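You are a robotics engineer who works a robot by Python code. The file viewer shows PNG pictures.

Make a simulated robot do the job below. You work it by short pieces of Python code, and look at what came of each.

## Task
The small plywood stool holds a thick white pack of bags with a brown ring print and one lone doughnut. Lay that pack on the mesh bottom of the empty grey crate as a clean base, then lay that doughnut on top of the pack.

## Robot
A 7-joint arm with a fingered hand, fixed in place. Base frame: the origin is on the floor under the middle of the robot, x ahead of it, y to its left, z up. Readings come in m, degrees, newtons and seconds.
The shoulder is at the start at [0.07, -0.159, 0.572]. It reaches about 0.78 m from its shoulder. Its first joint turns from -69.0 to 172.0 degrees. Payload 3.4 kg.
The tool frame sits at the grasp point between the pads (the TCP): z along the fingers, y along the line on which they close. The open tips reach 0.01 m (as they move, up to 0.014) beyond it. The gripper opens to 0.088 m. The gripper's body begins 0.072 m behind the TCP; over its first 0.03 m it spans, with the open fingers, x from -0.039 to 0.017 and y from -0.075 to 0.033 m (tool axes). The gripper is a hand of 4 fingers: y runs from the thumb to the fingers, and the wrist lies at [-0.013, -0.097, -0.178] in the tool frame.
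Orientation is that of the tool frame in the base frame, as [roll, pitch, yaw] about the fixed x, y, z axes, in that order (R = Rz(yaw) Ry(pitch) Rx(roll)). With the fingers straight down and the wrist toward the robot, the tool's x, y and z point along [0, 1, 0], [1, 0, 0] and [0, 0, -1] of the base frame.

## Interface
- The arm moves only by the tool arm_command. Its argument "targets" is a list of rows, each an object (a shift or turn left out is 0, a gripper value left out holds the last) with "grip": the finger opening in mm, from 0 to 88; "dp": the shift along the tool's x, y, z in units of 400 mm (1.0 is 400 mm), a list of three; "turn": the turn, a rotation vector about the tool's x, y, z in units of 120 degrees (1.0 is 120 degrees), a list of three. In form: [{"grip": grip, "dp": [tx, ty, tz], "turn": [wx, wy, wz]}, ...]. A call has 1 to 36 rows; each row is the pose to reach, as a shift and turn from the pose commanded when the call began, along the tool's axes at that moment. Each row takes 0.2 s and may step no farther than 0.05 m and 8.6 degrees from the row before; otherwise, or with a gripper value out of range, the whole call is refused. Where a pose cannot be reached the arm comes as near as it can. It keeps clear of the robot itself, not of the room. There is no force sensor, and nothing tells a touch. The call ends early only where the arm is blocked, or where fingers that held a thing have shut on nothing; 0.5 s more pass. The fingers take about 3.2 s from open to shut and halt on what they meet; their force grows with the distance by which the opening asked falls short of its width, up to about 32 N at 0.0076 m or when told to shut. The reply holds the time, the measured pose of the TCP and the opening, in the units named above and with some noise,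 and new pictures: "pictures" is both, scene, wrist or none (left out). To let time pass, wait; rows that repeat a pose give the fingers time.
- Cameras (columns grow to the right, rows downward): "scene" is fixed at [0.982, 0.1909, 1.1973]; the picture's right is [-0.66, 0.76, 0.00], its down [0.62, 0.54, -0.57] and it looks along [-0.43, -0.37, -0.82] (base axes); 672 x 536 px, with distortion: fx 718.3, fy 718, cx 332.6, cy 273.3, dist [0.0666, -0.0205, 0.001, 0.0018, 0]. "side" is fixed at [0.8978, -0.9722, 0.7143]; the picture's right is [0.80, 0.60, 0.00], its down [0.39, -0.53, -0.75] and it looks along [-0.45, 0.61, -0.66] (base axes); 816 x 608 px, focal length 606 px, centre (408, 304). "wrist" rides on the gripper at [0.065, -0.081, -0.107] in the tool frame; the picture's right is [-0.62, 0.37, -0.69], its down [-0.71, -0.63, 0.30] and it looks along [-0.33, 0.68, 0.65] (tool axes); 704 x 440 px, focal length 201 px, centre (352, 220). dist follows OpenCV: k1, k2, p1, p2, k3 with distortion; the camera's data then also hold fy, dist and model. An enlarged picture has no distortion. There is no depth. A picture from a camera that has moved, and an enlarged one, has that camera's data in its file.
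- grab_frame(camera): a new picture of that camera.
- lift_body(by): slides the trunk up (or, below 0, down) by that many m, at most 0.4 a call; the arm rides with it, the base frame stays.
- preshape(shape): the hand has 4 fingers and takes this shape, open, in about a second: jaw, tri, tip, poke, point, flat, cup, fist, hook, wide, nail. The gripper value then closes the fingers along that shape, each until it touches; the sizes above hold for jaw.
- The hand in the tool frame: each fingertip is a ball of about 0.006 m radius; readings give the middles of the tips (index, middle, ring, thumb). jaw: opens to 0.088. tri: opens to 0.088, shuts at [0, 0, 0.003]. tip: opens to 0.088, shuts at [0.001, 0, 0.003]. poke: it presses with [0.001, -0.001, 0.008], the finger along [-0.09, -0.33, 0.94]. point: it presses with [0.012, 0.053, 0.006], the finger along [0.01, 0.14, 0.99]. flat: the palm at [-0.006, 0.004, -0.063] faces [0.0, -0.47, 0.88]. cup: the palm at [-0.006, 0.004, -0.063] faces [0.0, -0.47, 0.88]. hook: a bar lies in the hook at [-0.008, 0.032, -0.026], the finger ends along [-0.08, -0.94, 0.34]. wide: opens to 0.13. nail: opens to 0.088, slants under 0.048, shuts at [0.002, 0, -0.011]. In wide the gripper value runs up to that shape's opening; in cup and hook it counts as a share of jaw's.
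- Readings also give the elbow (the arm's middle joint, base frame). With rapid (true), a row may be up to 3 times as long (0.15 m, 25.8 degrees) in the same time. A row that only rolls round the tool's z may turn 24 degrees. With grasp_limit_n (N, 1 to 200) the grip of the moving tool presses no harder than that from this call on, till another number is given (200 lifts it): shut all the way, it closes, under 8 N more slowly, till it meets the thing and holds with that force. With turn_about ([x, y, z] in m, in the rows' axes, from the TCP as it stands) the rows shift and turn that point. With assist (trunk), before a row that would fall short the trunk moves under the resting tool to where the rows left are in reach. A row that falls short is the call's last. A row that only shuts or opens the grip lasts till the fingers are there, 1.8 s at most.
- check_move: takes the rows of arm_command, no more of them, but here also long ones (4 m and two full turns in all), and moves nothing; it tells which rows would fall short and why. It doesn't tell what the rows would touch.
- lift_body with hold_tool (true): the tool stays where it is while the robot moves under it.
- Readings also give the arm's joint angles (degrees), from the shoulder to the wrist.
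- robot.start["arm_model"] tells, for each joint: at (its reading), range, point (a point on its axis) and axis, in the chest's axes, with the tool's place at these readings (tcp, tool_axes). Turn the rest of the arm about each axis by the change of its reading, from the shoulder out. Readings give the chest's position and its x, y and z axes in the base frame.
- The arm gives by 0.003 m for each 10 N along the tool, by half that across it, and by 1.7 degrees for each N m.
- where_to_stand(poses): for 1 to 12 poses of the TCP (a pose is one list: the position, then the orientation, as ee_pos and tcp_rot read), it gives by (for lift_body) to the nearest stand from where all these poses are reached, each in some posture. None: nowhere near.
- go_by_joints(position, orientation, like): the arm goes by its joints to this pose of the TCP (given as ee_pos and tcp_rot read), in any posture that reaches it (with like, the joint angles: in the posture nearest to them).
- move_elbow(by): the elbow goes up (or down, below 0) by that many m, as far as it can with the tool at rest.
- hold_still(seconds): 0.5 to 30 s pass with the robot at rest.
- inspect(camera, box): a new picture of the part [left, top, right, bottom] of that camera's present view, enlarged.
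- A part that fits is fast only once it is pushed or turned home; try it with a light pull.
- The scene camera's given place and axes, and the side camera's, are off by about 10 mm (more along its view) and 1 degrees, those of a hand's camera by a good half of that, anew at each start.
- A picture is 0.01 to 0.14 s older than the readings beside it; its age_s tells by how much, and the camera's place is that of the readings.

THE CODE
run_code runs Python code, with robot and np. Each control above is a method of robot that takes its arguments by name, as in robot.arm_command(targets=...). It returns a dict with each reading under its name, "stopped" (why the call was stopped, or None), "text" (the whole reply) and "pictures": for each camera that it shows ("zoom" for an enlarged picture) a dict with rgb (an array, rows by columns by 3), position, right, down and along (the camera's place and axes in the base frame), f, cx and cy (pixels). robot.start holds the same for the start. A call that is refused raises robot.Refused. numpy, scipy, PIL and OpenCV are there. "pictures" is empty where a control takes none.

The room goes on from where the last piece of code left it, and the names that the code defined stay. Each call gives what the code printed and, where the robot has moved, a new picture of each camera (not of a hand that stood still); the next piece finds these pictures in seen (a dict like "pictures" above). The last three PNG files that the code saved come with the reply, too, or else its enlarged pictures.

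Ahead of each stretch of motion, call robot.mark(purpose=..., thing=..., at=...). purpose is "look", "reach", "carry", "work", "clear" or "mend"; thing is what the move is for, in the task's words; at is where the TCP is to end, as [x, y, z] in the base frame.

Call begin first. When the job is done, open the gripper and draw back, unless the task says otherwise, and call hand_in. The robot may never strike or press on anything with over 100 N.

Request:
begin()

```text
The code runs in /workdir/runs/start0.
clock: 0.0
ee_pos: [0.3398, -0.1926, 0.2462]
tcp_rot: [-179.9, 0.0, 90.0]
grip_width: 0.0874
shape: jaw
fingertips: [[0.0044, 0.0489, 0.0027], [-0.0091, 0.0496, 0.0029], [-0.0229, 0.0502, 0.0005], [0.0003, -0.0494, 0.0016]]
joint angles: [125.2, 5.3, -10.5, 143.8, -12.9, 56.2, 2.3]
elbow: [0.313, -0.1899, 0.7077]
trunk travel left (down, up): [-0.194, 0.646]
chest position: [0.001, -0.0006, 0.5705]
chest axes: [[1.0, -0.0002, -0.0004], [0.0002, 1.0, 0.001], [0.0004, -0.001, 1.0]]
at 0 s; pictures: scene, wrist, side
```

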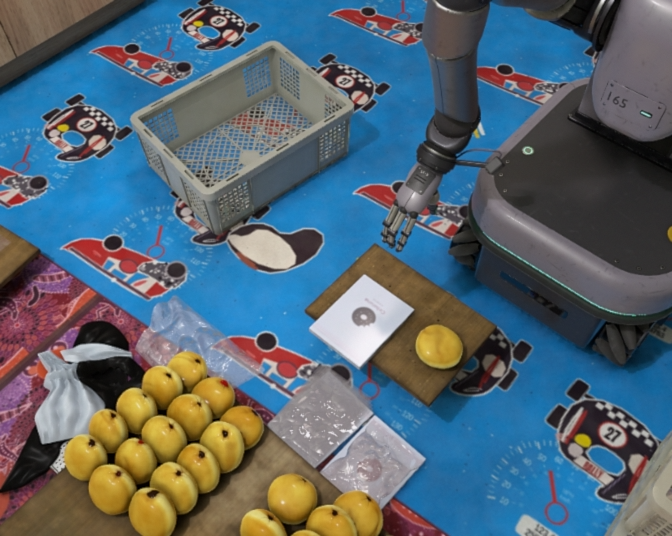

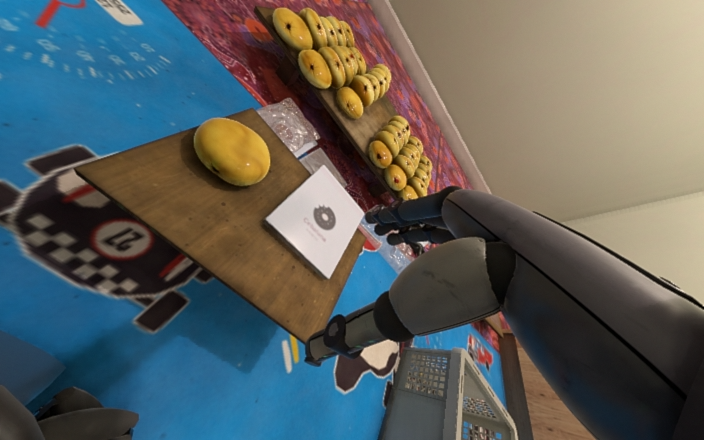

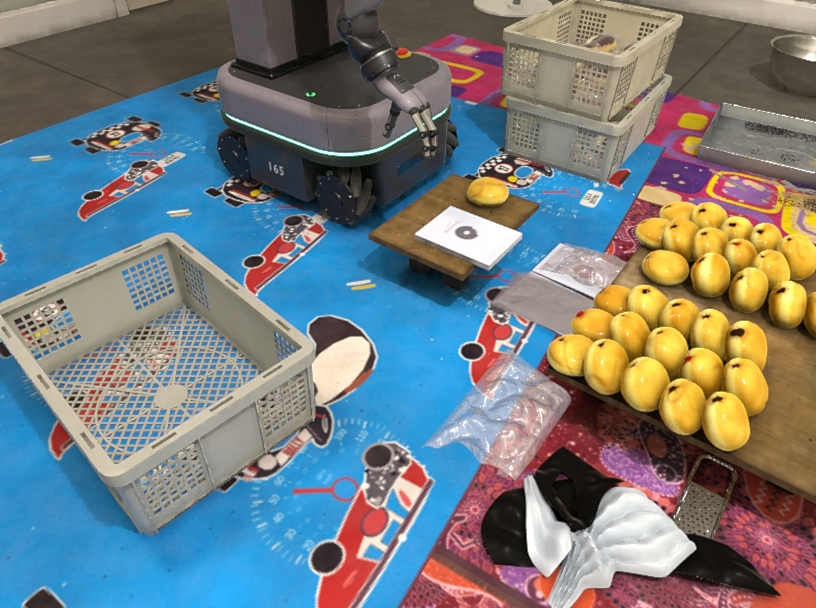

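```python
import numpy as np, json
from PIL import Image
s=robot.start
print(s.keys())
for k,v in s.items():
    if k not in('pictures','text'): print(k,v)
for c,p in s['pictures'].items():
    print(c,{k:v for k,v in p.items() if k!='rgb'})
z1=robot.inspect(camera='scene',box=[290,230,510,410])
z2=robot.inspect(camera='side',box=[360,160,550,300])
z3=robot.inspect(camera='wrist',box=[170,100,400,300])
for z in(z1,z2,z3):
    p=z['pictures']['zoom'];print({k:v for k,v in p.items() if k!='rgb'},p['rgb'].shape)
```

```text
dict_keys(['stopped', 'text', 'clock', 'ee_pos', 'tcp_rot', 'grip_width', 'shape', 'fingertips', 'joint angles', 'elbow', 'trunk travel left (down, up)', 'chest position', 'chest axes', 'pictures', 'arm_model'])
stopped None
clock 0.0
ee_pos [0.3398, -0.1926, 0.2462]
tcp_rot [-179.9, 0.0, 90.0]
grip_width 0.0874
shape jaw
fingertips [[0.0044, 0.0489, 0.0027], [-0.0091, 0.0496, 0.0029], [-0.0229, 0.0502, 0.0005], [0.0003, -0.0494, 0.0016]]
joint angles [125.2, 5.3, -10.5, 143.8, -12.9, 56.2, 2.3]
elbow [0.313, -0.1899, 0.7077]
trunk travel left (down, up) [-0.194, 0.646]
chest position [0.001, -0.0006, 0.5705]
chest axes [[1.0, -0.0002, -0.0004], [0.0002, 1.0, 0.001], [0.0004, -0.001, 1.0]]
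arm_model {'at': [125.24, 5.32, -10.55, 143.81, -12.9, 56.25, 2.27], 'range': [[-66.0, 170.0], [-23.0, 147.0], [-147.0, 147.0], [2.0, 144.0], [-164.0, 164.0], [-115.0, 115.0], [-172.0, 172.0]], 'point': [[0.0697, -0.0916, 0.0004], [0.0697, -0.1582, 0.0005], [0.138, -0.166, 0.0487], [0.313, -0.1892, 0.1381], [0.3087, -0.1982, 0.0408], [0.2432, -0.2049, -0.1468], [0.2763, -0.2049, -0.1907]], 'axis': [[0.0, -1.0, 0.001], [0.5774, -0.0008, -0.8164], [0.8129, -0.0922, 0.575], [0.1801, 0.9788, -0.0977], [-0.3291, -0.0337, -0.9437], [0.0314, -0.9992, 0.0247], [0.6018, -0.0008, -0.7986]], 'slides': [False, False, False, False, False, False, False], 'tcp': [0.3401, -0.1924, -0.3246], 'tool_axes': [[0.0003, 1.0, -0.0008], [1.0, -0.0003, 0.0], [0.0, -0.0008, -1.0]]}
scene {'position': array([0.982 , 0.1909, 1.1973]), 'right': array([-0.655 ,  0.7556,  0.    ]), 'down': array([ 0.6208,  0.5381, -0.5701]), 'along': array([-0.4308, -0.3735, -0.8215]), 'f': 718.3, 'cx': 332.6, 'cy': 273.3, 'fy': 718.0, 'dist': array([ 0.0666, -0.0205,  0.001 ,  0.0018,  0.    ]), 'model': 'radial', 'age_s': 0.035}
wrist {'position': array([ 0.2593, -0.1265,  0.3532]), 'right': array([ 0.3682, -0.6207,  0.6922]), 'down': array([-0.6298, -0.7142, -0.3054]), 'along': array([ 0.6839, -0.3235, -0.6539]), 'f': 200.9, 'cx': 352.0, 'cy': 220.0, 'age_s': 0.051}
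side {'position': array([ 0.8978, -0.9722,  0.7143]), 'right': array([0.8028, 0.5962, 0.    ]), 'down': array([ 0.3916, -0.5273, -0.754 ]), 'along': array([-0.4496,  0.6054, -0.6568]), 'f': 606.3, 'cx': 408.0, 'cy': 304.0, 'age_s': 0.047}
{'position': array([0.982 , 0.1909, 1.1973]), 'right': array([-0.655 ,  0.7556,  0.    ]), 'down': array([ 0.6208,  0.5381, -0.5701]), 'along': array([-0.4308, -0.3735, -0.8215]), 'f': 2149.5, 'cx': 135.7, 'cy': 129.4, 'age_s': 0.035} (538, 672, 3)
{'position': array([ 0.8978, -0.9722,  0.7143]), 'right': array([0.8028, 0.5962, 0.    ]), 'down': array([ 0.3916, -0.5273, -0.754 ]), 'along': array([-0.4496,  0.6054, -0.6568]), 'f': 2604.0, 'cx': 206.1, 'cy': 621.8, 'age_s': 0.047} (608, 816, 3)
{'position': array([ 0.2593, -0.1265,  0.3532]), 'right': array([ 0.3682, -0.6207,  0.6922]), 'down': array([-0.6298, -0.7142, -0.3054]), 'along': array([ 0.6839, -0.3235, -0.6539]), 'f': 442.0, 'cx': 499.4, 'cy': 264.0, 'age_s': 0.051} (440, 704, 3)
at 0 s; pictures: 002_zoom.png, 003_zoom.png, 004_zoom.png
```

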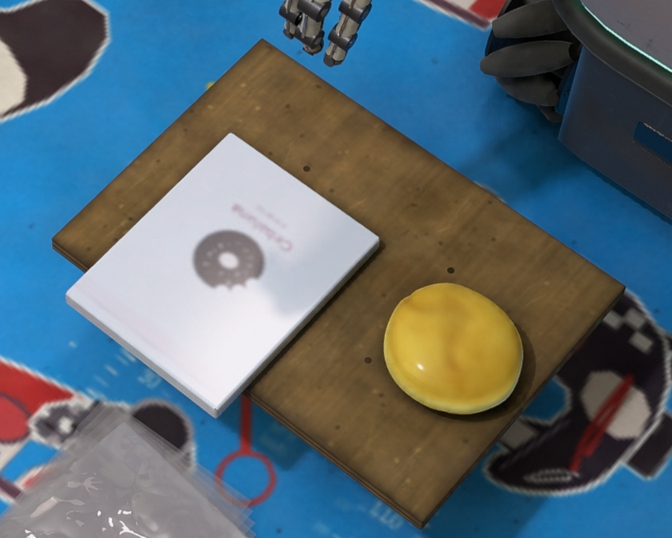

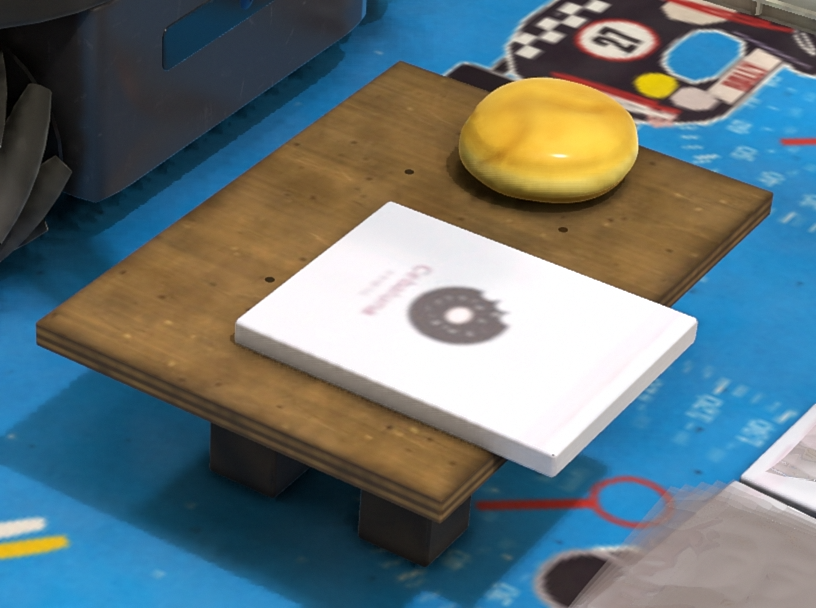

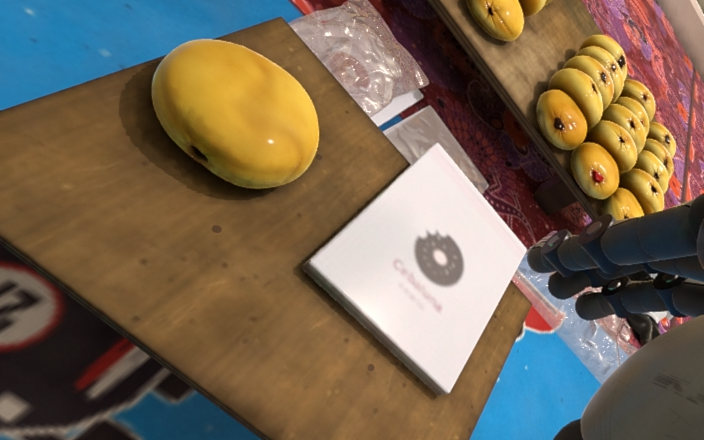

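```python
import cv2
Z1,Z2,Z3=[z['pictures']['zoom'] for z in (z1,z2,z3)]
P0=s['pictures']
def ray(c,uv):
    u,v=uv
    if 'dist' in c:
        K=np.array([[c['f'],0,c['cx']],[0,c['fy'],c['cy']],[0,0,1]])
        x,y=cv2.undistortPoints(np.array([[[u,v]]],float),K,np.array(c['dist']))[0,0]
    else:
        x,y=(u-c['cx'])/c['f'],(v-c['cy'])/c['f']
    d=x*np.array(c['right'])+y*np.array(c['down'])+np.array(c['along'])
    return np.array(c['position']),d/np.linalg.norm(d)
def tri(*obs):
    A=np.zeros((3,3));b=np.zeros(3);rs=[ray(c,uv) for c,uv in obs]
    for o,d in rs:
        M=np.eye(3)-np.outer(d,d);A+=M;b+=M@o
    p=np.linalg.solve(A,b)
    return p,[round(float(np.linalg.norm(np.cross(p-o,d))),4) for o,d in rs]
def onz(c,uv,z):
    o,d=ray(c,uv);return o+d*(z-o[2])/d[2]
def proj(c,p):
    q=np.array(p)-c['position'];x,y,z=q@c['right'],q@c['down'],q@c['along']
    x/=z;y/=z
    if 'dist' in c:
        k1,k2,p1,p2,k3=c['dist'];r2=x*x+y*y;k=1+k1*r2+k2*r2*r2+k3*r2**3
        x,y=x*k+2*p1*x*y+p2*(r2+2*x*x),y*k+p1*(r2+2*y*y)+2*p2*x*y
    return np.array([c['f']*x+c['cx'],c.get('fy',c['f'])*y+c['cy']])
np.set_printoptions(precision=4,suppress=True)
pts={'packA(-x,-y)':[(231,133),(236,321),(449,392)],
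'packB(-x,+y)':[(379,238),(390,202),(309,261)],
'packC(+x,+y)':[(216,410),(697,318),(438,143)],
'packD(+x,-y)':[(66,294),(554,456),(527,249)],
'stool(-x,-y)':[(263,39),(37,324),None],
'stool(-x,+y)':[(625,287),(401,62),None],
'stool(+x,+y)':[(423,521),(772,193),(282,17)],
'stool(+x,-y)':[(52,241),(442,504),None],
'screw1':[(306,168.5),(270,279.5),(371,368)],
'screw2':[(451,270),(409,171.5),(217,229)],
'screw3':[(368,360),(563,229.5),None]}
for k,v in pts.items():
    print(k,*tri((Z1,v[0]),(Z2,v[1])), *(tri((Z1,v[0]),(Z2,v[1]),(Z3,v[2])) if v[2] else ''))
z4=robot.inspect(camera='scene',box=[115,30,375,240])
z5=robot.inspect(camera='side',box=[0,220,420,540])
z6=robot.inspect(camera='side',box=[320,30,480,170])
Z4,Z5,Z6=[z['pictures']['zoom'] for z in (z4,z5,z6)]
```

```text
packA(-x,-y) [ 0.3786 -0.2564  0.1097] [0.003, 0.003] [ 0.385  -0.2575  0.1167] [0.0062, 0.0055, 0.0058]
packB(-x,+y) [ 0.3787 -0.1422  0.1088] [0.0025, 0.0025] [ 0.3847 -0.1419  0.1155] [0.0049, 0.0065, 0.0067]
packC(+x,+y) [ 0.5298 -0.1426  0.1094] [0.002, 0.002] [ 0.5344 -0.1428  0.1174] [0.0041, 0.0069, 0.0065]
packD(+x,-y) [ 0.5297 -0.257   0.1093] [0.0027, 0.0027] [ 0.5348 -0.2575  0.1177] [0.0055, 0.0068, 0.0066]
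stool(-x,-y) [ 0.3021 -0.2924  0.0971] [0.0034, 0.0034]
stool(-x,+y) [ 0.3022 -0.0154  0.0952] [0.0021, 0.0021]
stool(+x,+y) [ 0.5013 -0.0165  0.0955] [0.0017, 0.0017] [ 0.5067 -0.0171  0.1049] [0.0036, 0.0083, 0.0077]
stool(+x,-y) [ 0.5028 -0.2932  0.0965] [0.003, 0.003]
screw1 [ 0.3625 -0.2095  0.0984] [0.0028, 0.0028] [ 0.3684 -0.2102  0.1044] [0.0056, 0.0051, 0.0055]
screw2 [ 0.3617 -0.0998  0.0972] [0.0023, 0.0023] [ 0.3681 -0.0997  0.1041] [0.0047, 0.0068, 0.007]
screw3 [ 0.4424 -0.1003  0.0973] [0.0022, 0.0022]
at 0 s; pictures: 005_zoom.png, 006_zoom.png, 007_zoom.png
```

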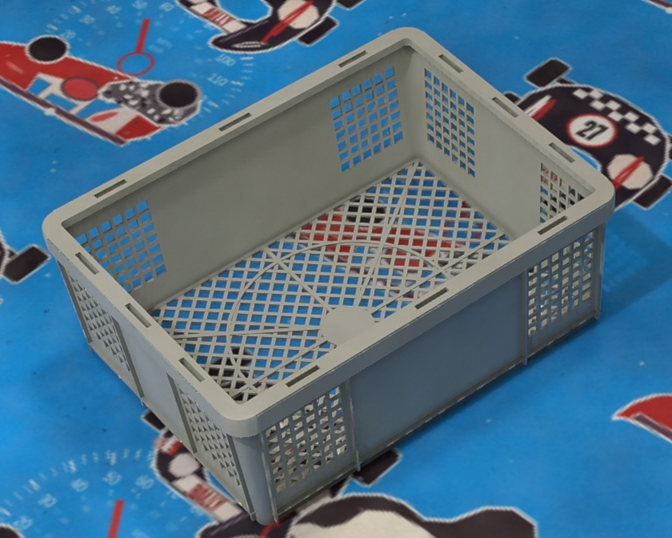

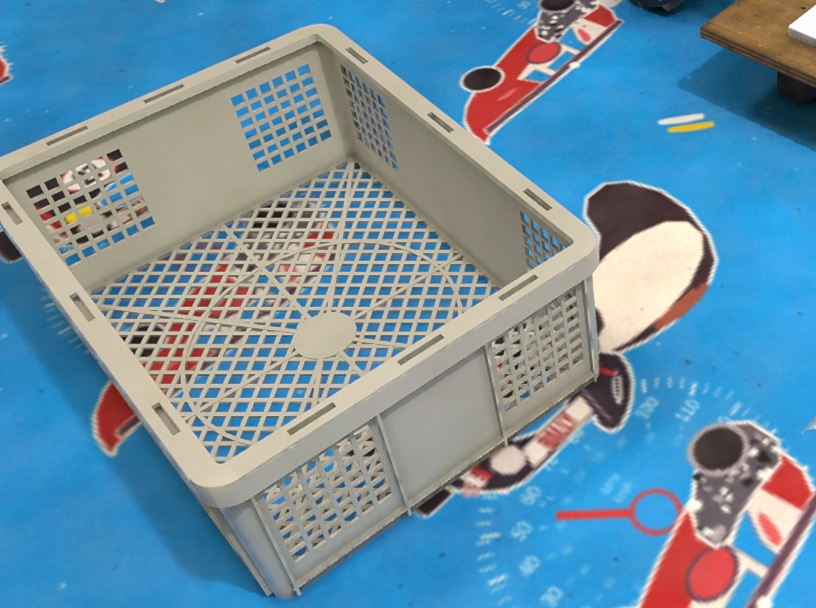

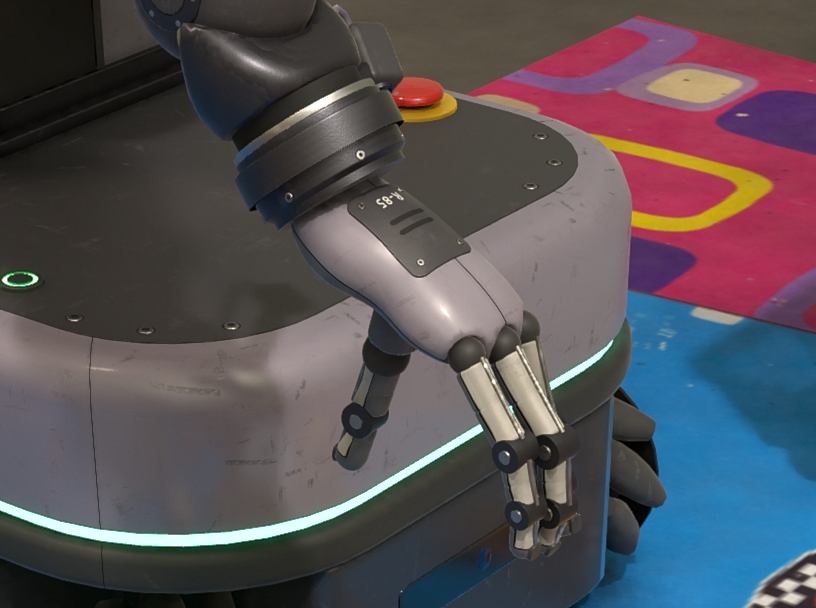

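```python
cr={'mx1':[(451,63),(67,135)],'mx2':[(507,106),(163,94)],'mx3':[(562,152),(253,54)],
'py1':[(552,224),(357,55)],'py2':[(433,296),(441,123)],'py3':[(302,376),(538,201)],
'px1':[(192,368),(518,287)],'px2':[(139,314),(420,350)],'px3':[(88,262),(311,418)],
'my1':[(109,188),(166,418)],'my2':[(234,122),(81,306)],'my3':[(355,59),(11,213)],'disk':[(347,327),(325,335)]}
for k,v in cr.items(): print(k,*tri((Z4,v[0]),(Z5,v[1])))
from scipy.spatial.transform import Rotation as Rot
def RR(rpy): return Rot.from_euler('xyz',rpy,degrees=True).as_matrix()
def tips(st): return np.array(st['ee_pos'])+np.array(st['fingertips'])@RR(st['tcp_rot']).T
z7=robot.inspect(camera='scene',box=[350,175,462,265]);Z7=z7['pictures']['zoom']
z8=robot.inspect(camera='side',box=[345,80,481,181]);Z8=z8['pictures']['zoom']
z9=robot.inspect(camera='wrist',box=[230,180,550,380]);Z9=z9['pictures']['zoom']
def draw(c,P,name,r=0.006,scale=1):
    im=np.ascontiguousarray(c['rgb']).copy()
    if scale!=1: im=cv2.resize(im,None,fx=scale,fy=scale,interpolation=cv2.INTER_CUBIC)
    for p in P:
        uv=(proj(c,p))*scale;d=(np.array(p)-c['position'])@c['along']
        cv2.circle(im,(int(round(uv[0])),int(round(uv[1]))),max(1,int(r*c['f']/d*scale)),(255,0,0),1)
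    Image.fromarray(im).save(name)
T=tips(s);print(T)
for c,n in((Z7,'a.png'),(Z8,'b.png'),(Z9,'c.png')):
    draw(c,T,n);print([proj(c,p) for p in T])
```

```text
mx1 [ 0.0446 -0.7493  0.1435] [0.0032, 0.0032]
mx2 [ 0.0544 -0.6749  0.1424] [0.0037, 0.0037]
mx3 [ 0.069  -0.5998  0.1447] [0.0032, 0.0032]
py1 [ 0.1408 -0.5486  0.1453] [0.0037, 0.0037]
py2 [ 0.2643 -0.5662  0.1442] [0.0052, 0.0052]
py3 [ 0.3907 -0.5845  0.144 ] [0.0047, 0.0047]
px1 [ 0.441 -0.653  0.145] [0.0051, 0.0051]
px2 [ 0.4288 -0.7274  0.1433] [0.0054, 0.0054]
px3 [ 0.4169 -0.8015  0.143 ] [0.0054, 0.0054]
my1 [ 0.3482 -0.8538  0.1436] [0.0047, 0.0047]
my2 [ 0.2224 -0.8366  0.1433] [0.0034, 0.0034]
my3 [ 0.0938 -0.8188  0.1412] [0.0033, 0.0033]
disk [ 0.2419 -0.702   0.0009] [0.004, 0.004]
[[ 0.3887 -0.1882  0.2434]
 [ 0.3894 -0.2017  0.2432]
 [ 0.39   -0.2155  0.2456]
 [ 0.2904 -0.1923  0.2447]]
[array([270.1327, 483.6043]), array([229.9837, 459.7075]), array([190.0588, 429.6012]), array([472.253 , 262.7423])]
[array([588.892 , 419.2644]), array([563.5291, 438.8883]), array([537.1025, 450.464 ]), array([299.8094, 326.4276])]
[array([292.7928,  78.4398]), array([312.4161, 100.8004]), array([336.1403, 121.0731]), array([179.5367, 323.7733])]
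at 0 s; pictures: a.png, b.png, c.png
```

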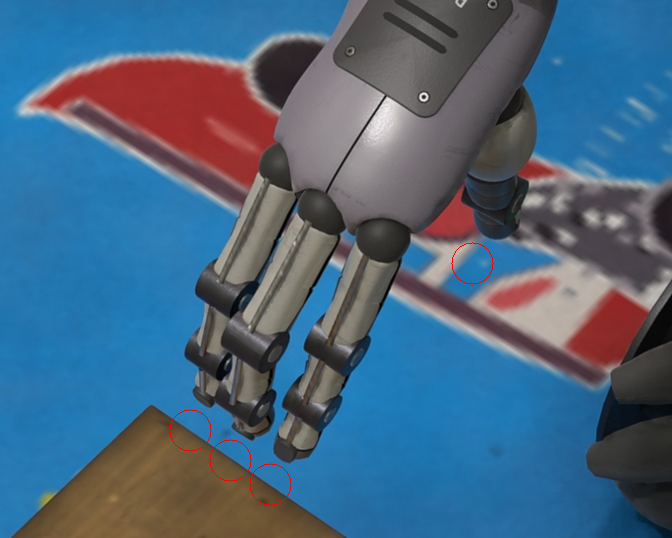

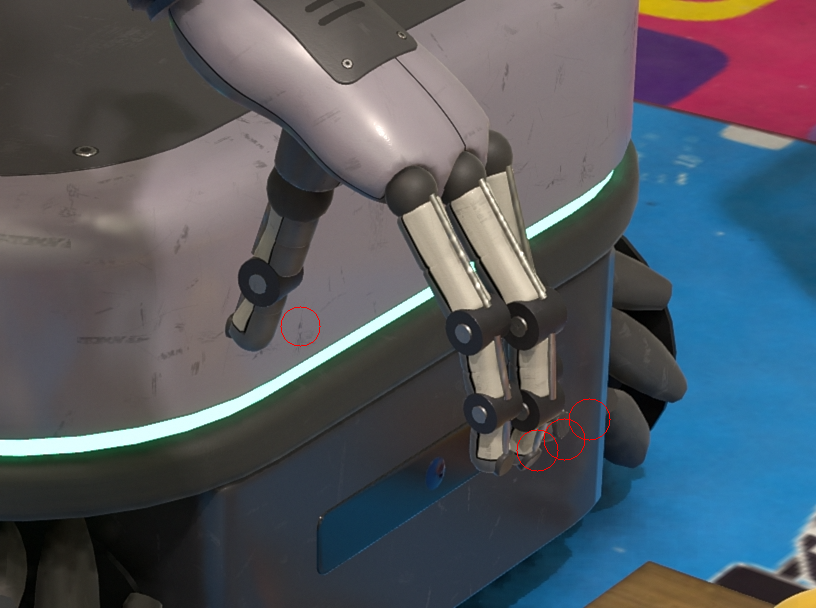

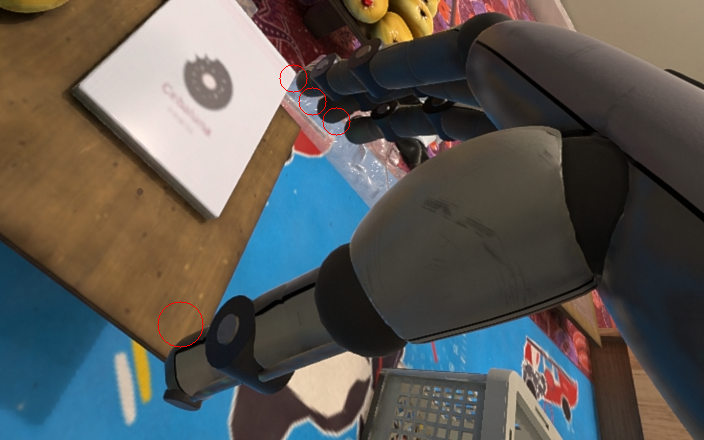

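```python
W1=robot.inspect(camera='wrist',box=[345,185,465,260])['pictures']['zoom']
W2=robot.inspect(camera='wrist',box=[265,305,385,380])['pictures']['zoom']
W3=robot.inspect(camera='wrist',box=[50,90,390,350])['pictures']['zoom']
for c in (W1,W2,W3): print(c['f'],c['cx'],c['cy'])
```

```text
1178.8 41.1 205.3
1178.8 510.4 -498.7
340.0 575.4 220.0
at 0 s; pictures: 011_zoom.png, 012_zoom.png, 013_zoom.png
```

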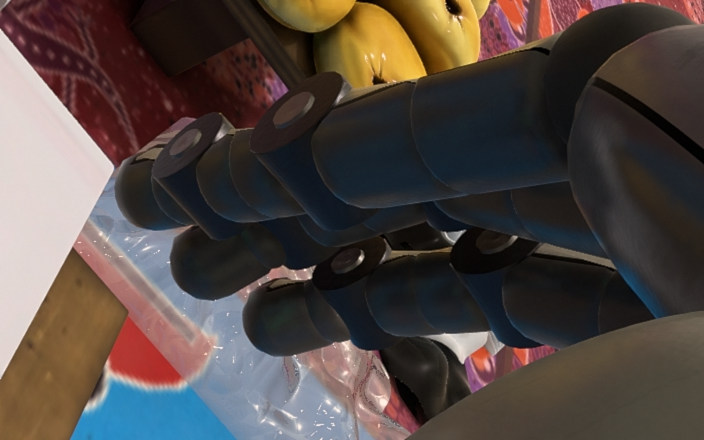

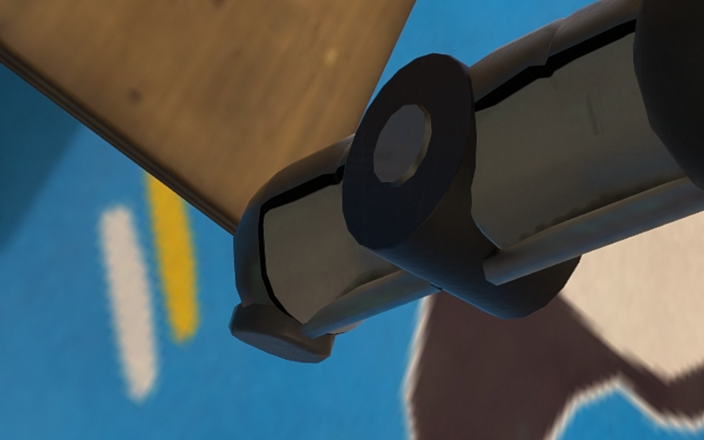

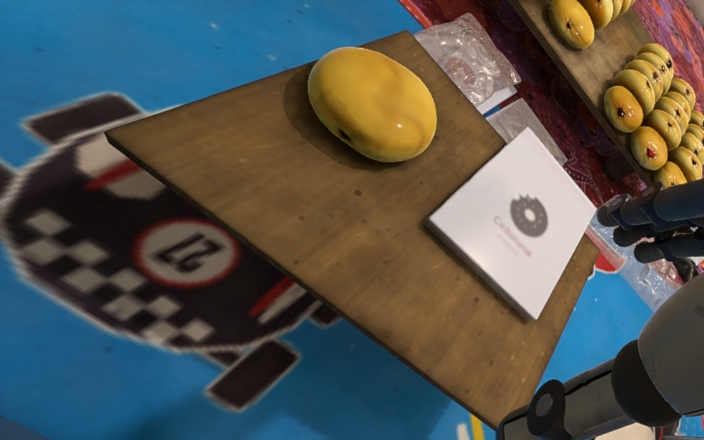

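```python
def projN(c,P):
    q=P-c['position'];x,y,z=q@c['right'],q@c['down'],q@c['along']
    ok=z>0.02;z=np.where(ok,z,1)
    x=x/z;y=y/z
    if 'dist' in c:
        k1,k2,p1,p2,k3=c['dist'];r2=x*x+y*y;ok&=r2<0.6;k=1+k1*r2+k2*r2*r2
        x,y=x*k+2*p1*x*y+p2*(r2+2*x*x),y*k+p1*(r2+2*y*y)+2*p2*x*y
    u=c['f']*x+c['cx'];v=c.get('fy',c['f'])*y+c['cy']
    return np.where(ok,u,-1),np.where(ok,v,-1)
def ortho(c,z,x0,x1,y0,y1,res):
    xs=np.arange(x0,x1,res);ys=np.arange(y0,y1,res)
    X,Y=np.meshgrid(xs,ys,indexing='ij')
    u,v=projN(c,np.stack([X,Y,np.full_like(X,z)],-1))
    return cv2.remap(np.ascontiguousarray(c['rgb']),u.astype(np.float32),v.astype(np.float32),cv2.INTER_CUBIC)
O=[ortho(P0[k],0,-0.4,1.0,-1.3,0.6,0.002) for k in('scene','side','wrist')]
for o,n in zip(O,'abc'): Image.fromarray(o).save(n+'.png')
```

```text
at 0 s; pictures: a.png, b.png, c.png
```

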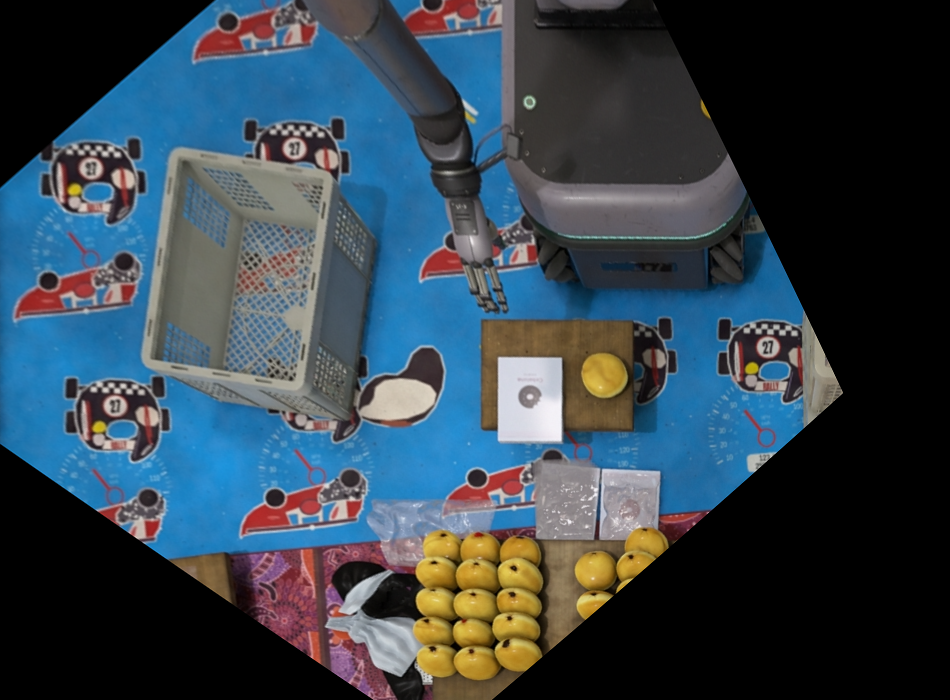

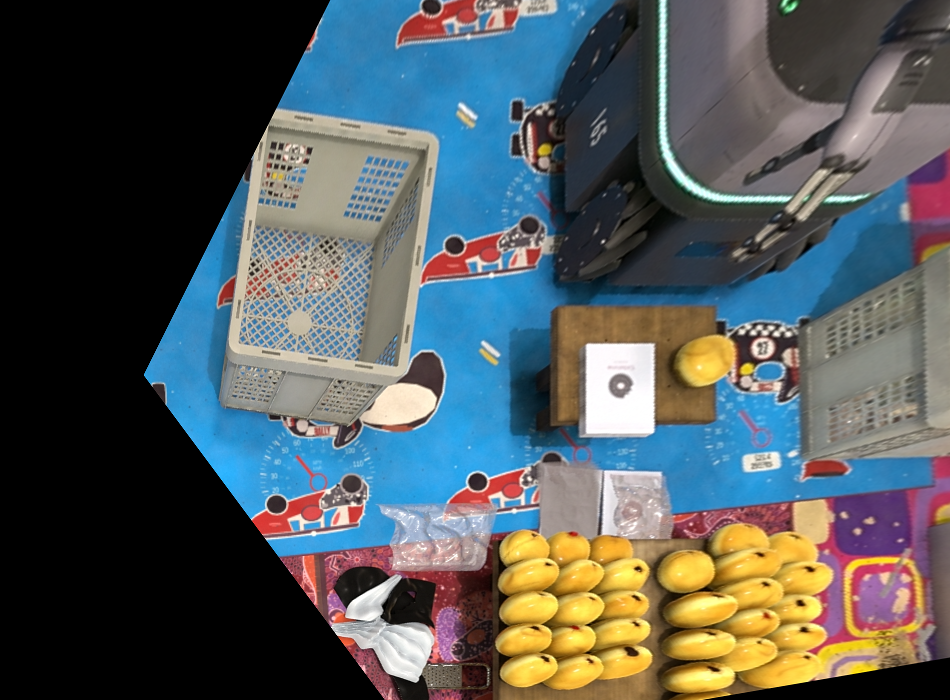

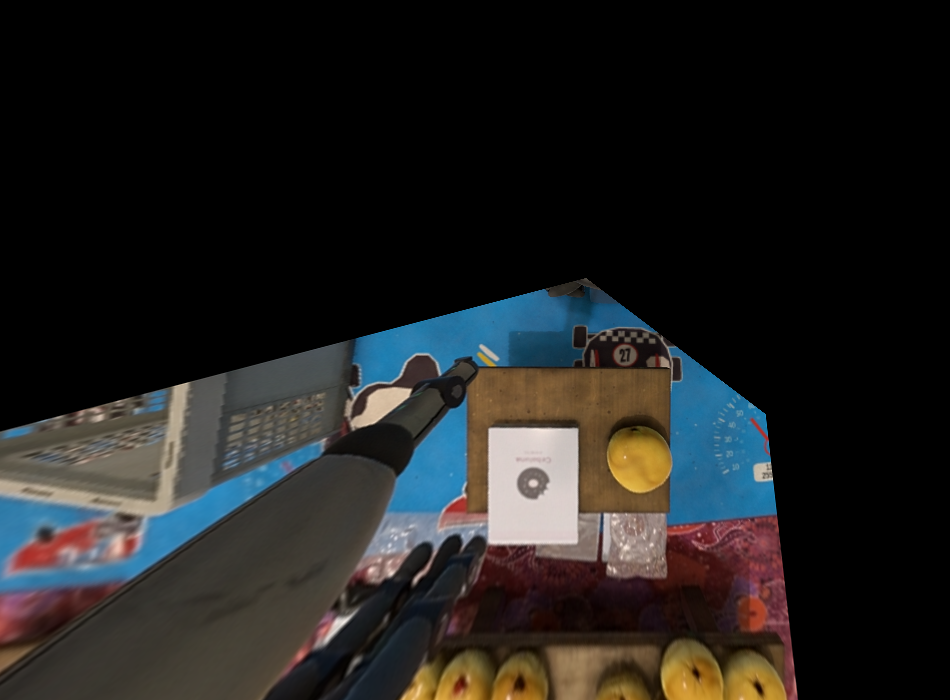

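```python
from scipy.optimize import least_squares
def match(i,j,col,row,h=16,sr=14):
    a=O[i][row-h:row+h+1,col-h:col+h+1].astype(np.float32);b=O[j][row-h-sr:row+h+sr+1,col-h-sr:col+h+sr+1].astype(np.float32)
    r=cv2.matchTemplate(b,a,cv2.TM_CCOEFF_NORMED);y,x=np.unravel_index(r.argmax(),r.shape)
    def sub(m,c,p): return 0.5*(m-p)/(m-2*c+p)
    if not(0<y<2*sr and 0<x<2*sr): return None
    dy=y-sr+sub(*r[y-1:y+2,x]);dx=x-sr+sub(*r[y,x-1:x+2])
    return dx,dy,r.max()
names=('scene','side','wrist')
def w(col,row): return np.array([-0.4+row*0.002,-1.3+col*0.002,0])
OBS={} # name -> list of (camkind, camdict, uv, sigma_px)
def add(n,kind,c,uv,sg): OBS.setdefault(n,[]).append((kind,{k:v for k,v in c.items() if k!='rgb'},np.array(uv,float),sg))
for (i,j,col,row) in [(0,1,428,362),(0,1,425,405),(0,1,275,497),(0,1,345,485),(0,1,316,470),(0,1,475,478),(0,1,432,272),(0,1,762,430),(0,1,768,348),(0,1,765,375),(0,1,340,520),(0,1,430,32),(0,1,385,420),
   (1,2,488,350),(1,2,420,362),(1,2,752,418),(1,2,725,440),(0,2,660,335),(0,2,420,358),(1,2,455,505)]:
    m=match(i,j,col,row,h=12 if j==2 else 16);print(i,j,col,row,m)
    if m and m[2]>0.75:
        n=f'floor{i}{j}_{col}_{row}'
        add(n,names[i],P0[names[i]],proj(P0[names[i]],w(col,row)),0.7)
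        add(n,names[j],P0[names[j]],proj(P0[names[j]],w(col+m[0],row+m[1])),0.7)
pts['stool(-x,+y)'][2]=None
for k,v in pts.items():
    add(k,'scene',Z1,v[0],1.5);add(k,'side',Z2,v[1],1.5)
    if v[2]: add(k,'wrist',Z3,v[2],1.2)
add('stool(-x,+y)','wrist',W3,(105,132),1.2)
add('stool(+x,-y)','wrist',W1,(128,312),2.5)
for k,v in cr.items(): add('cr'+k,'scene',Z4,v[0],1.5);add('cr'+k,'side',Z5,v[1],1.5)
FIX={}
for i,(a,b,c) in enumerate([((297,441),None,(W1,(154,192))),((256,418),None,(W1,(209,262))),((213,387),(490,454),(W1,(284,318))),((496,218),(252,329),(W2,(306,245)))]):
    n=f'tip0_{i}';FIX[n]=T[i]
    add(n,'scene',Z7,a,3.5)
    if b: add(n,'side',Z8,b,3.5)
    add(n,'wrist',c[0],c[1],4 if i<3 else 8)
def corr(c,x):
    B=np.stack([c['right'],c['down'],c['along']],1)
    d=dict(c);d['position']=c['position']+B@x[:3];B2=B@Rot.from_rotvec(x[3:6]).as_matrix()
    d['right'],d['down'],d['along']=B2.T;return d
def solve():
    global X,PT
    free=[n for n in OBS if n not in FIX and len(OBS[n])>1]
    x0=np.concatenate([np.zeros(18)]+[tri(*[(o[1],o[2]) for o in OBS[n]])[0] for n in free])
    def res(x,verbose=False):
        r=[];PT={n:x[18+3*i:21+3*i] for i,n in enumerate(free)};PT.update(FIX)
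        for i,k in enumerate(names):
            sc=1 if i<2 else 0.6
            r+=list(x[6*i:6*i+3]/(np.array([.007,.007,.012])*sc))+list(x[6*i+3:6*i+6]/np.radians(0.7*sc))
        for n in PT:
            for kind,c,uv,sg in OBS[n]:
                i=names.index(kind);e=(proj(corr(c,x[6*i:6*i+6]),PT[n])-uv)/sg;r+=list(e)
                if verbose and np.abs(e).max()>1.8: print('  res',n,kind,e*sg)
        for pre in('pack','stool','screw','crm','crp','floor'):
            g=[n for n in free if n.startswith(pre) or (pre=='stool' and n.startswith('screw')) or (pre=='crm' and n.startswith('crp'))]
            if pre in('screw','crp'): continue
            zs=np.array([PT[n][2] for n in g]);r+=list((zs-zs.mean())/0.0005)
            if pre=='floor': r.append((zs.mean()-0.001)/0.002)
        return (np.array(r),PT) if verbose else np.array(r)
    o=least_squares(res,x0,loss='soft_l1',f_scale=1.5,x_scale=0.01)
    r,PT=res(o.x,True);X={k:o.x[6*i:6*i+6] for i,k in enumerate(names)}
    for k in X: print(k,X[k][:3],np.degrees(X[k][3:]))
    print('rms',np.sqrt((r**2).mean()))
    for n in PT:
        if not n.startswith(('floor','tip')): print(n,PT[n])
    print('floor',np.mean([PT[n][2] for n in PT if n.startswith('floor')]))
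solve()
```

```text
0 1 428 362 (np.float64(0.36873263120651245), np.float64(4.444984406232834), np.float32(0.9732167))
0 1 425 405 (np.float64(0.1622653603553772), np.float64(4.85204815864563), np.float32(0.98288375))
0 1 275 497 (np.float64(1.4213338792324066), np.float64(6.603244453668594), np.float32(0.96825546))
0 1 345 485 (np.float64(1.2746548652648926), np.float64(5.549626141786575), np.float32(0.95089006))
0 1 316 470 (np.float64(1.3140698075294495), np.float64(5.899286240339279), np.float32(0.9690747))
0 1 475 478 (np.float64(0.3907102048397064), np.float64(3.7706527709960938), np.float32(0.9808306))
0 1 432 272 (np.float64(0.4490043520927429), np.float64(4.267762124538422), np.float32(0.877456))
0 1 762 430 (np.float64(-4.847061842679977), np.float64(-0.049152813851833344), np.float32(0.8677904))
0 1 768 348 (np.float64(-5.298441469669342), np.float64(0.8874504715204239), np.float32(0.96023786))
0 1 765 375 (np.float64(-5.003129001241177), np.float64(0.6123810410499573), np.float32(0.95720106))
0 1 340 520 (np.float64(1.3409114181995392), np.float64(5.841608956456184), np.float32(0.9841435))
0 1 430 32 (np.float64(-0.9636639393866062), np.float64(4.407143324613571), np.float32(0.9337442))
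0 1 385 420 (np.float64(0.8620455116033554), np.float64(4.957061138004065), np.float32(0.996585))
1 2 488 350 (np.float64(-2.2880702912807465), np.float64(3.3419135212898254), np.float32(0.924613))
1 2 420 362 (np.float64(-5.439748793840408), np.float64(2.939784497022629), np.float32(0.9425964))
1 2 752 418 (np.float64(8.302336633205414), np.float64(5.669392466545105), np.float32(0.21263658))
1 2 725 440 (np.float64(9.875294663012028), np.float64(8.289437115192413), np.float32(0.91630775))
0 2 660 335 (np.float64(4.179202154278755), np.float64(6.926369793713093), np.float32(0.7274132))
0 2 420 358 (np.float64(-5.3543974459171295), np.float64(7.591475158929825), np.float32(0.9759392))
1 2 455 505 (np.float64(-4.632723420858383), np.float64(9.341693609952927), np.float32(0.9400163))
scene [ 0.0007  0.0008 -0.0034] [-0.5497 -0.3778 -0.0114]
side [-0.0032  0.0004  0.0013] [ 0.0865  0.9179 -0.0577]
wrist [-0.0054 -0.0017  0.0138] [ 0.2771 -0.2599  0.0603]
rms 0.39234730614110236
packA(-x,-y) [ 0.3951 -0.2519  0.1128]
packB(-x,+y) [ 0.3952 -0.1374  0.1126]
packC(+x,+y) [ 0.5444 -0.138   0.1128]
packD(+x,-y) [ 0.5442 -0.2524  0.1126]
stool(-x,-y) [ 0.3198 -0.2878  0.1006]
stool(-x,+y) [ 0.3206 -0.0116  0.1005]
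stool(+x,+y) [ 0.5174 -0.0126  0.1007]
stool(+x,-y) [ 0.5176 -0.2889  0.1003]
screw1 [ 0.379  -0.2048  0.1011]
screw2 [ 0.3791 -0.0956  0.1011]
screw3 [ 0.4584 -0.0957  0.101 ]
crmx1 [ 0.0676 -0.7403  0.146 ]
crmx2 [ 0.0776 -0.6668  0.1459]
crmx3 [ 0.09   -0.5928  0.1461]
crpy1 [ 0.1598 -0.5425  0.1461]
crpy2 [ 0.2816 -0.5604  0.146 ]
crpy3 [ 0.406  -0.5793  0.146 ]
crpx1 [ 0.4553 -0.6477  0.1461]
crpx2 [ 0.4441 -0.7216  0.1459]
crpx3 [ 0.4327 -0.7948  0.1459]
crmy1 [ 0.3649 -0.846   0.1461]
crmy2 [ 0.2416 -0.828   0.1461]
crmy3 [ 0.1176 -0.809   0.1458]
crdisk [ 0.2618 -0.694   0.0053]
floor 0.003128859412440864
at 0 s; pictures: none, as the robot has not moved
```

```python
for nm,poses in {'pick0':[[0.478,-0.195,0.105,180,0,0]],'pick180':[[0.462,-0.195,0.105,180,0,180]],
 'place-8':[[0.265,-0.71,0.008,180,0,-8.5]],'place81':[[0.265,-0.70,0.008,180,0,81.5]],
 'both0':[[0.478,-0.195,0.105,180,0,0],[0.478,-0.195,0.22,180,0,0],[0.265,-0.71,0.22,180,0,-8.5],[0.265,-0.71,0.008,180,0,-8.5]],
 'both180':[[0.462,-0.195,0.105,180,0,180],[0.462,-0.195,0.22,180,0,180],[0.265,-0.70,0.22,180,0,81.5],[0.265,-0.70,0.008,180,0,81.5]]}.items():
    r=robot.where_to_stand(poses=poses);print(nm,r['text'])
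D1=robot.inspect(camera='scene',box=[384,302,496,391])['pictures']['zoom']
D2=robot.inspect(camera='side',box=[420,142,556,243])['pictures']['zoom']
D3=robot.inspect(camera='scene',box=[390,105,530,225])['pictures']['zoom']
```

```text
pick0 by: -0.1
pick180 by: -0.1
place-8 by: None
place81 by: None
both0 by: None
both180 by: None
at 0 s; pictures: scene, wrist, side, 020_zoom.png, 021_zoom.png, 022_zoom.png
```

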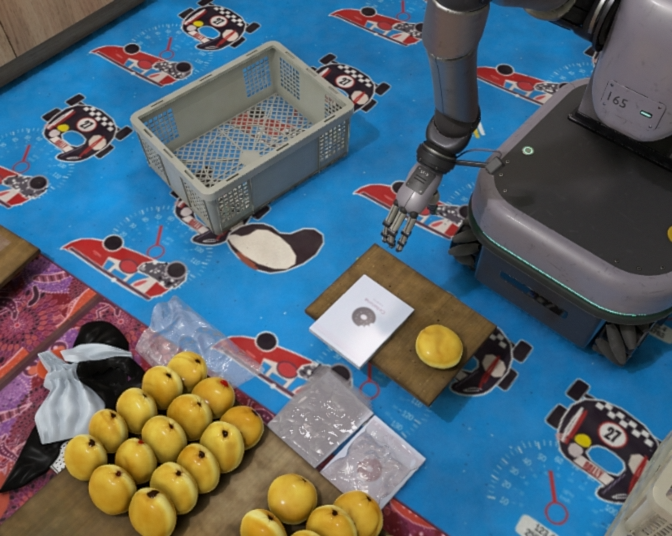

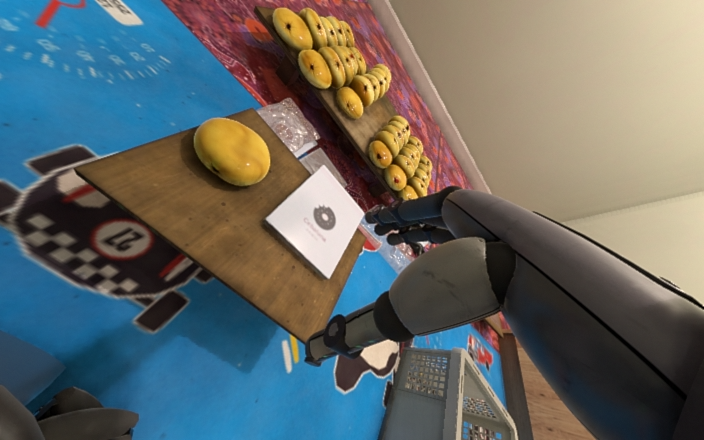

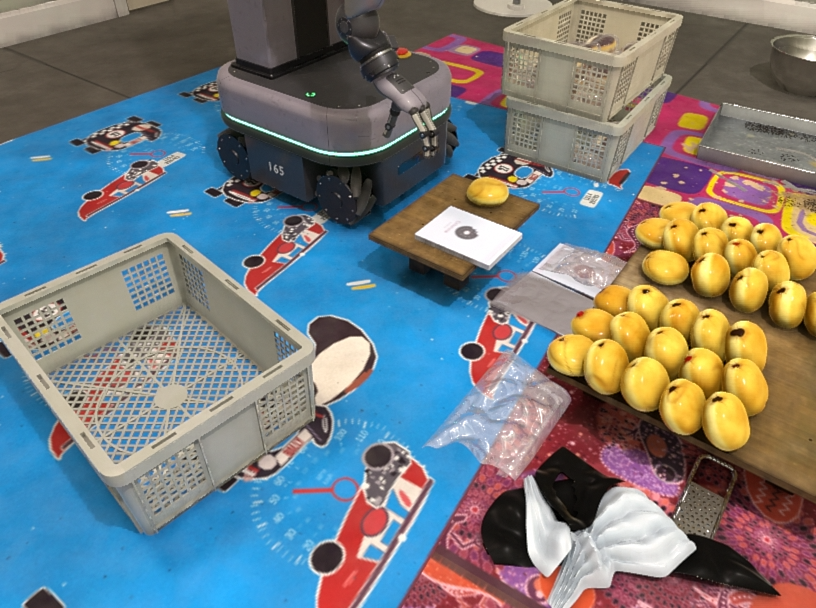

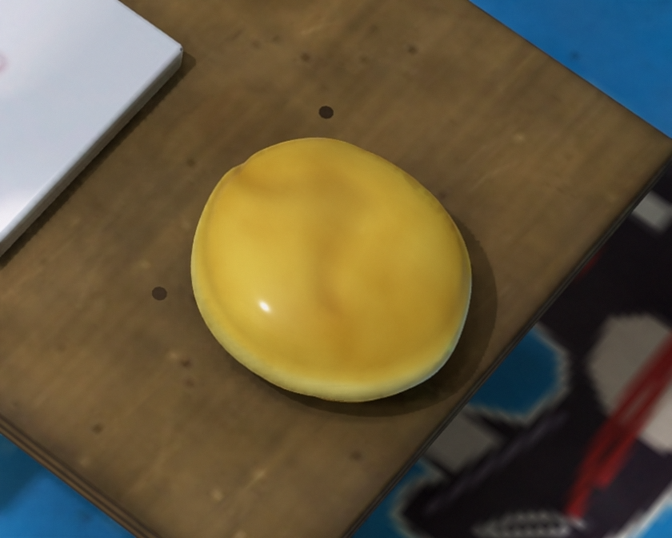

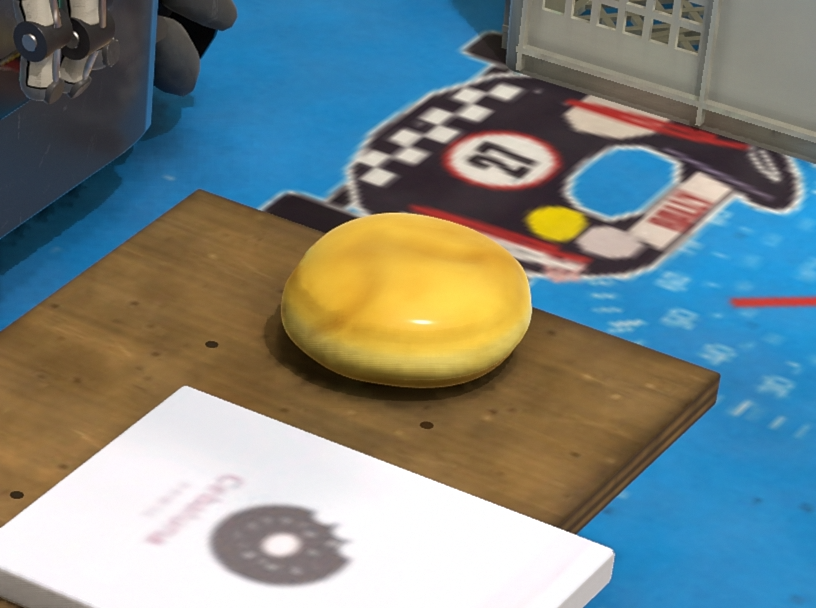

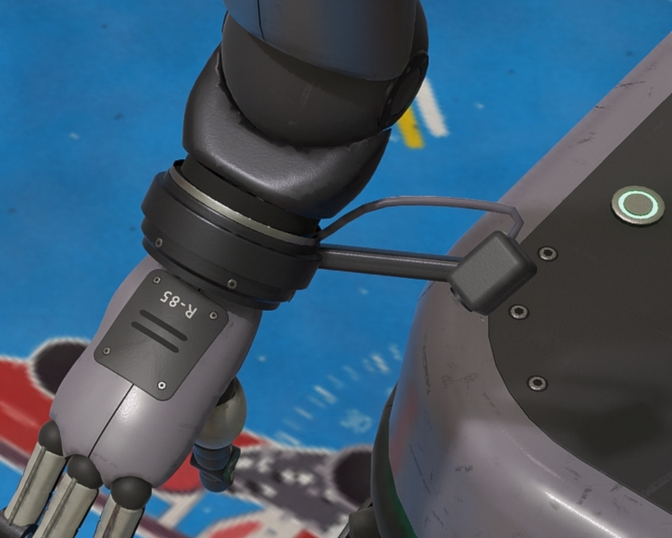

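```python
AM=s['arm_model'];q0=np.array(AM['at']);AX=np.array(AM['axis']);AX/=np.linalg.norm(AX,axis=1)[:,None];AP=np.array(AM['point']);RG=np.array(AM['range'])
def fk(q,cz=0.5705):
    R=np.eye(3);t=np.zeros(3);J=[]
    for i in range(7):
        J.append(R@AP[i]+t)
        Ri=Rot.from_rotvec(AX[i]*np.radians(q[i]-q0[i])).as_matrix();ti=AP[i]-Ri@AP[i]
        t=R@ti+t;R=R@Ri
    c=np.array([0.001,-0.0006,cz])
    return R@np.array(AM['tcp'])+t+c,R@np.array(AM['tool_axes']).T,np.array(J)+c
def ik(p,R,cz,qi,wq=1e-4):
    def f(q):
        a,B,J=fk(q,cz);return np.concatenate([a-p,0.3*Rot.from_matrix(B@R.T).as_rotvec(),wq*np.radians(q-qi)*10])
    o=least_squares(f,np.clip(qi,RG[:,0]+.01,RG[:,1]-.01),bounds=(RG[:,0],RG[:,1]));return o.x,np.linalg.norm(o.fun[:6])
for e in(2,10,20,30,40,60):
    q=q0.copy();q[3]=e;J=fk(q)[2];print(e,np.linalg.norm(J[5]-J[1]))
for p,yaw in [((0.265,-0.71,0.008),-8.5),((0.22,-0.70,0.008),-8.5),((0.2,-0.69,0.008),-8.5),((0.265,-0.68,0.008),-8.5),((0.265,-0.68,0.008),81.5),((0.265,-0.68,0.008),40),((0.24,-0.685,0.008),20)]:
    q,e=ik(np.array(p),RR([180,0,yaw]),0.38,np.array([60,70,0,40,0,30,0.]))
    print(p,yaw,q.round(0),round(e,4),fk(q,0.38)[2][[3,5]].round(3).tolist(),robot.where_to_stand(poses=[[*p,180,0,yaw]])['text'])
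```

```text
2 0.5730355529578203
10 0.5749306541702224
20 0.5733627049866371
30 0.5674332148775625
40 0.5571873775720643
60 0.5240913804001617
(0.265, -0.71, 0.008) -8.5 [ 94.  50. -36.  57.  19. -13.  36.] 0.0 [[0.239, -0.384, 0.368], [0.267, -0.612, 0.186]] by: None
(0.22, -0.7, 0.008) -8.5 [103.  54. -39.  68.  22.  -4.  25.] 0.0 [[0.223, -0.395, 0.394], [0.222, -0.602, 0.186]] by: None
(0.2, -0.69, 0.008) -8.5 [110.  56. -41.  73.  21.   0.  21.] 0.0 [[0.212, -0.4, 0.408], [0.202, -0.592, 0.186]] by: -0.1
(0.265, -0.68, 0.008) -8.5 [ 99.  45. -39.  68.  24.  -7.  32.] 0.0 [[0.256, -0.37, 0.389], [0.267, -0.582, 0.186]] by: None
(0.265, -0.68, 0.008) 81.5 [ 60.  58. -45.  35. -58.  71.  76.] 0.0 [[0.174, -0.407, 0.299], [0.167, -0.678, 0.186]] by: None
(0.265, -0.68, 0.008) 40 [ 64.  98.  64.  66. -77. -10.  21.] 0.0001 [[0.053, -0.439, 0.376], [0.193, -0.614, 0.186]] by: None
(0.24, -0.685, 0.008) 20 [135.  71. -41.  72. -12.   5.   6.] 0.0 [[0.14, -0.429, 0.419], [0.195, -0.598, 0.186]] by: -0.1
at 0 s; pictures: scene, wrist, side
```

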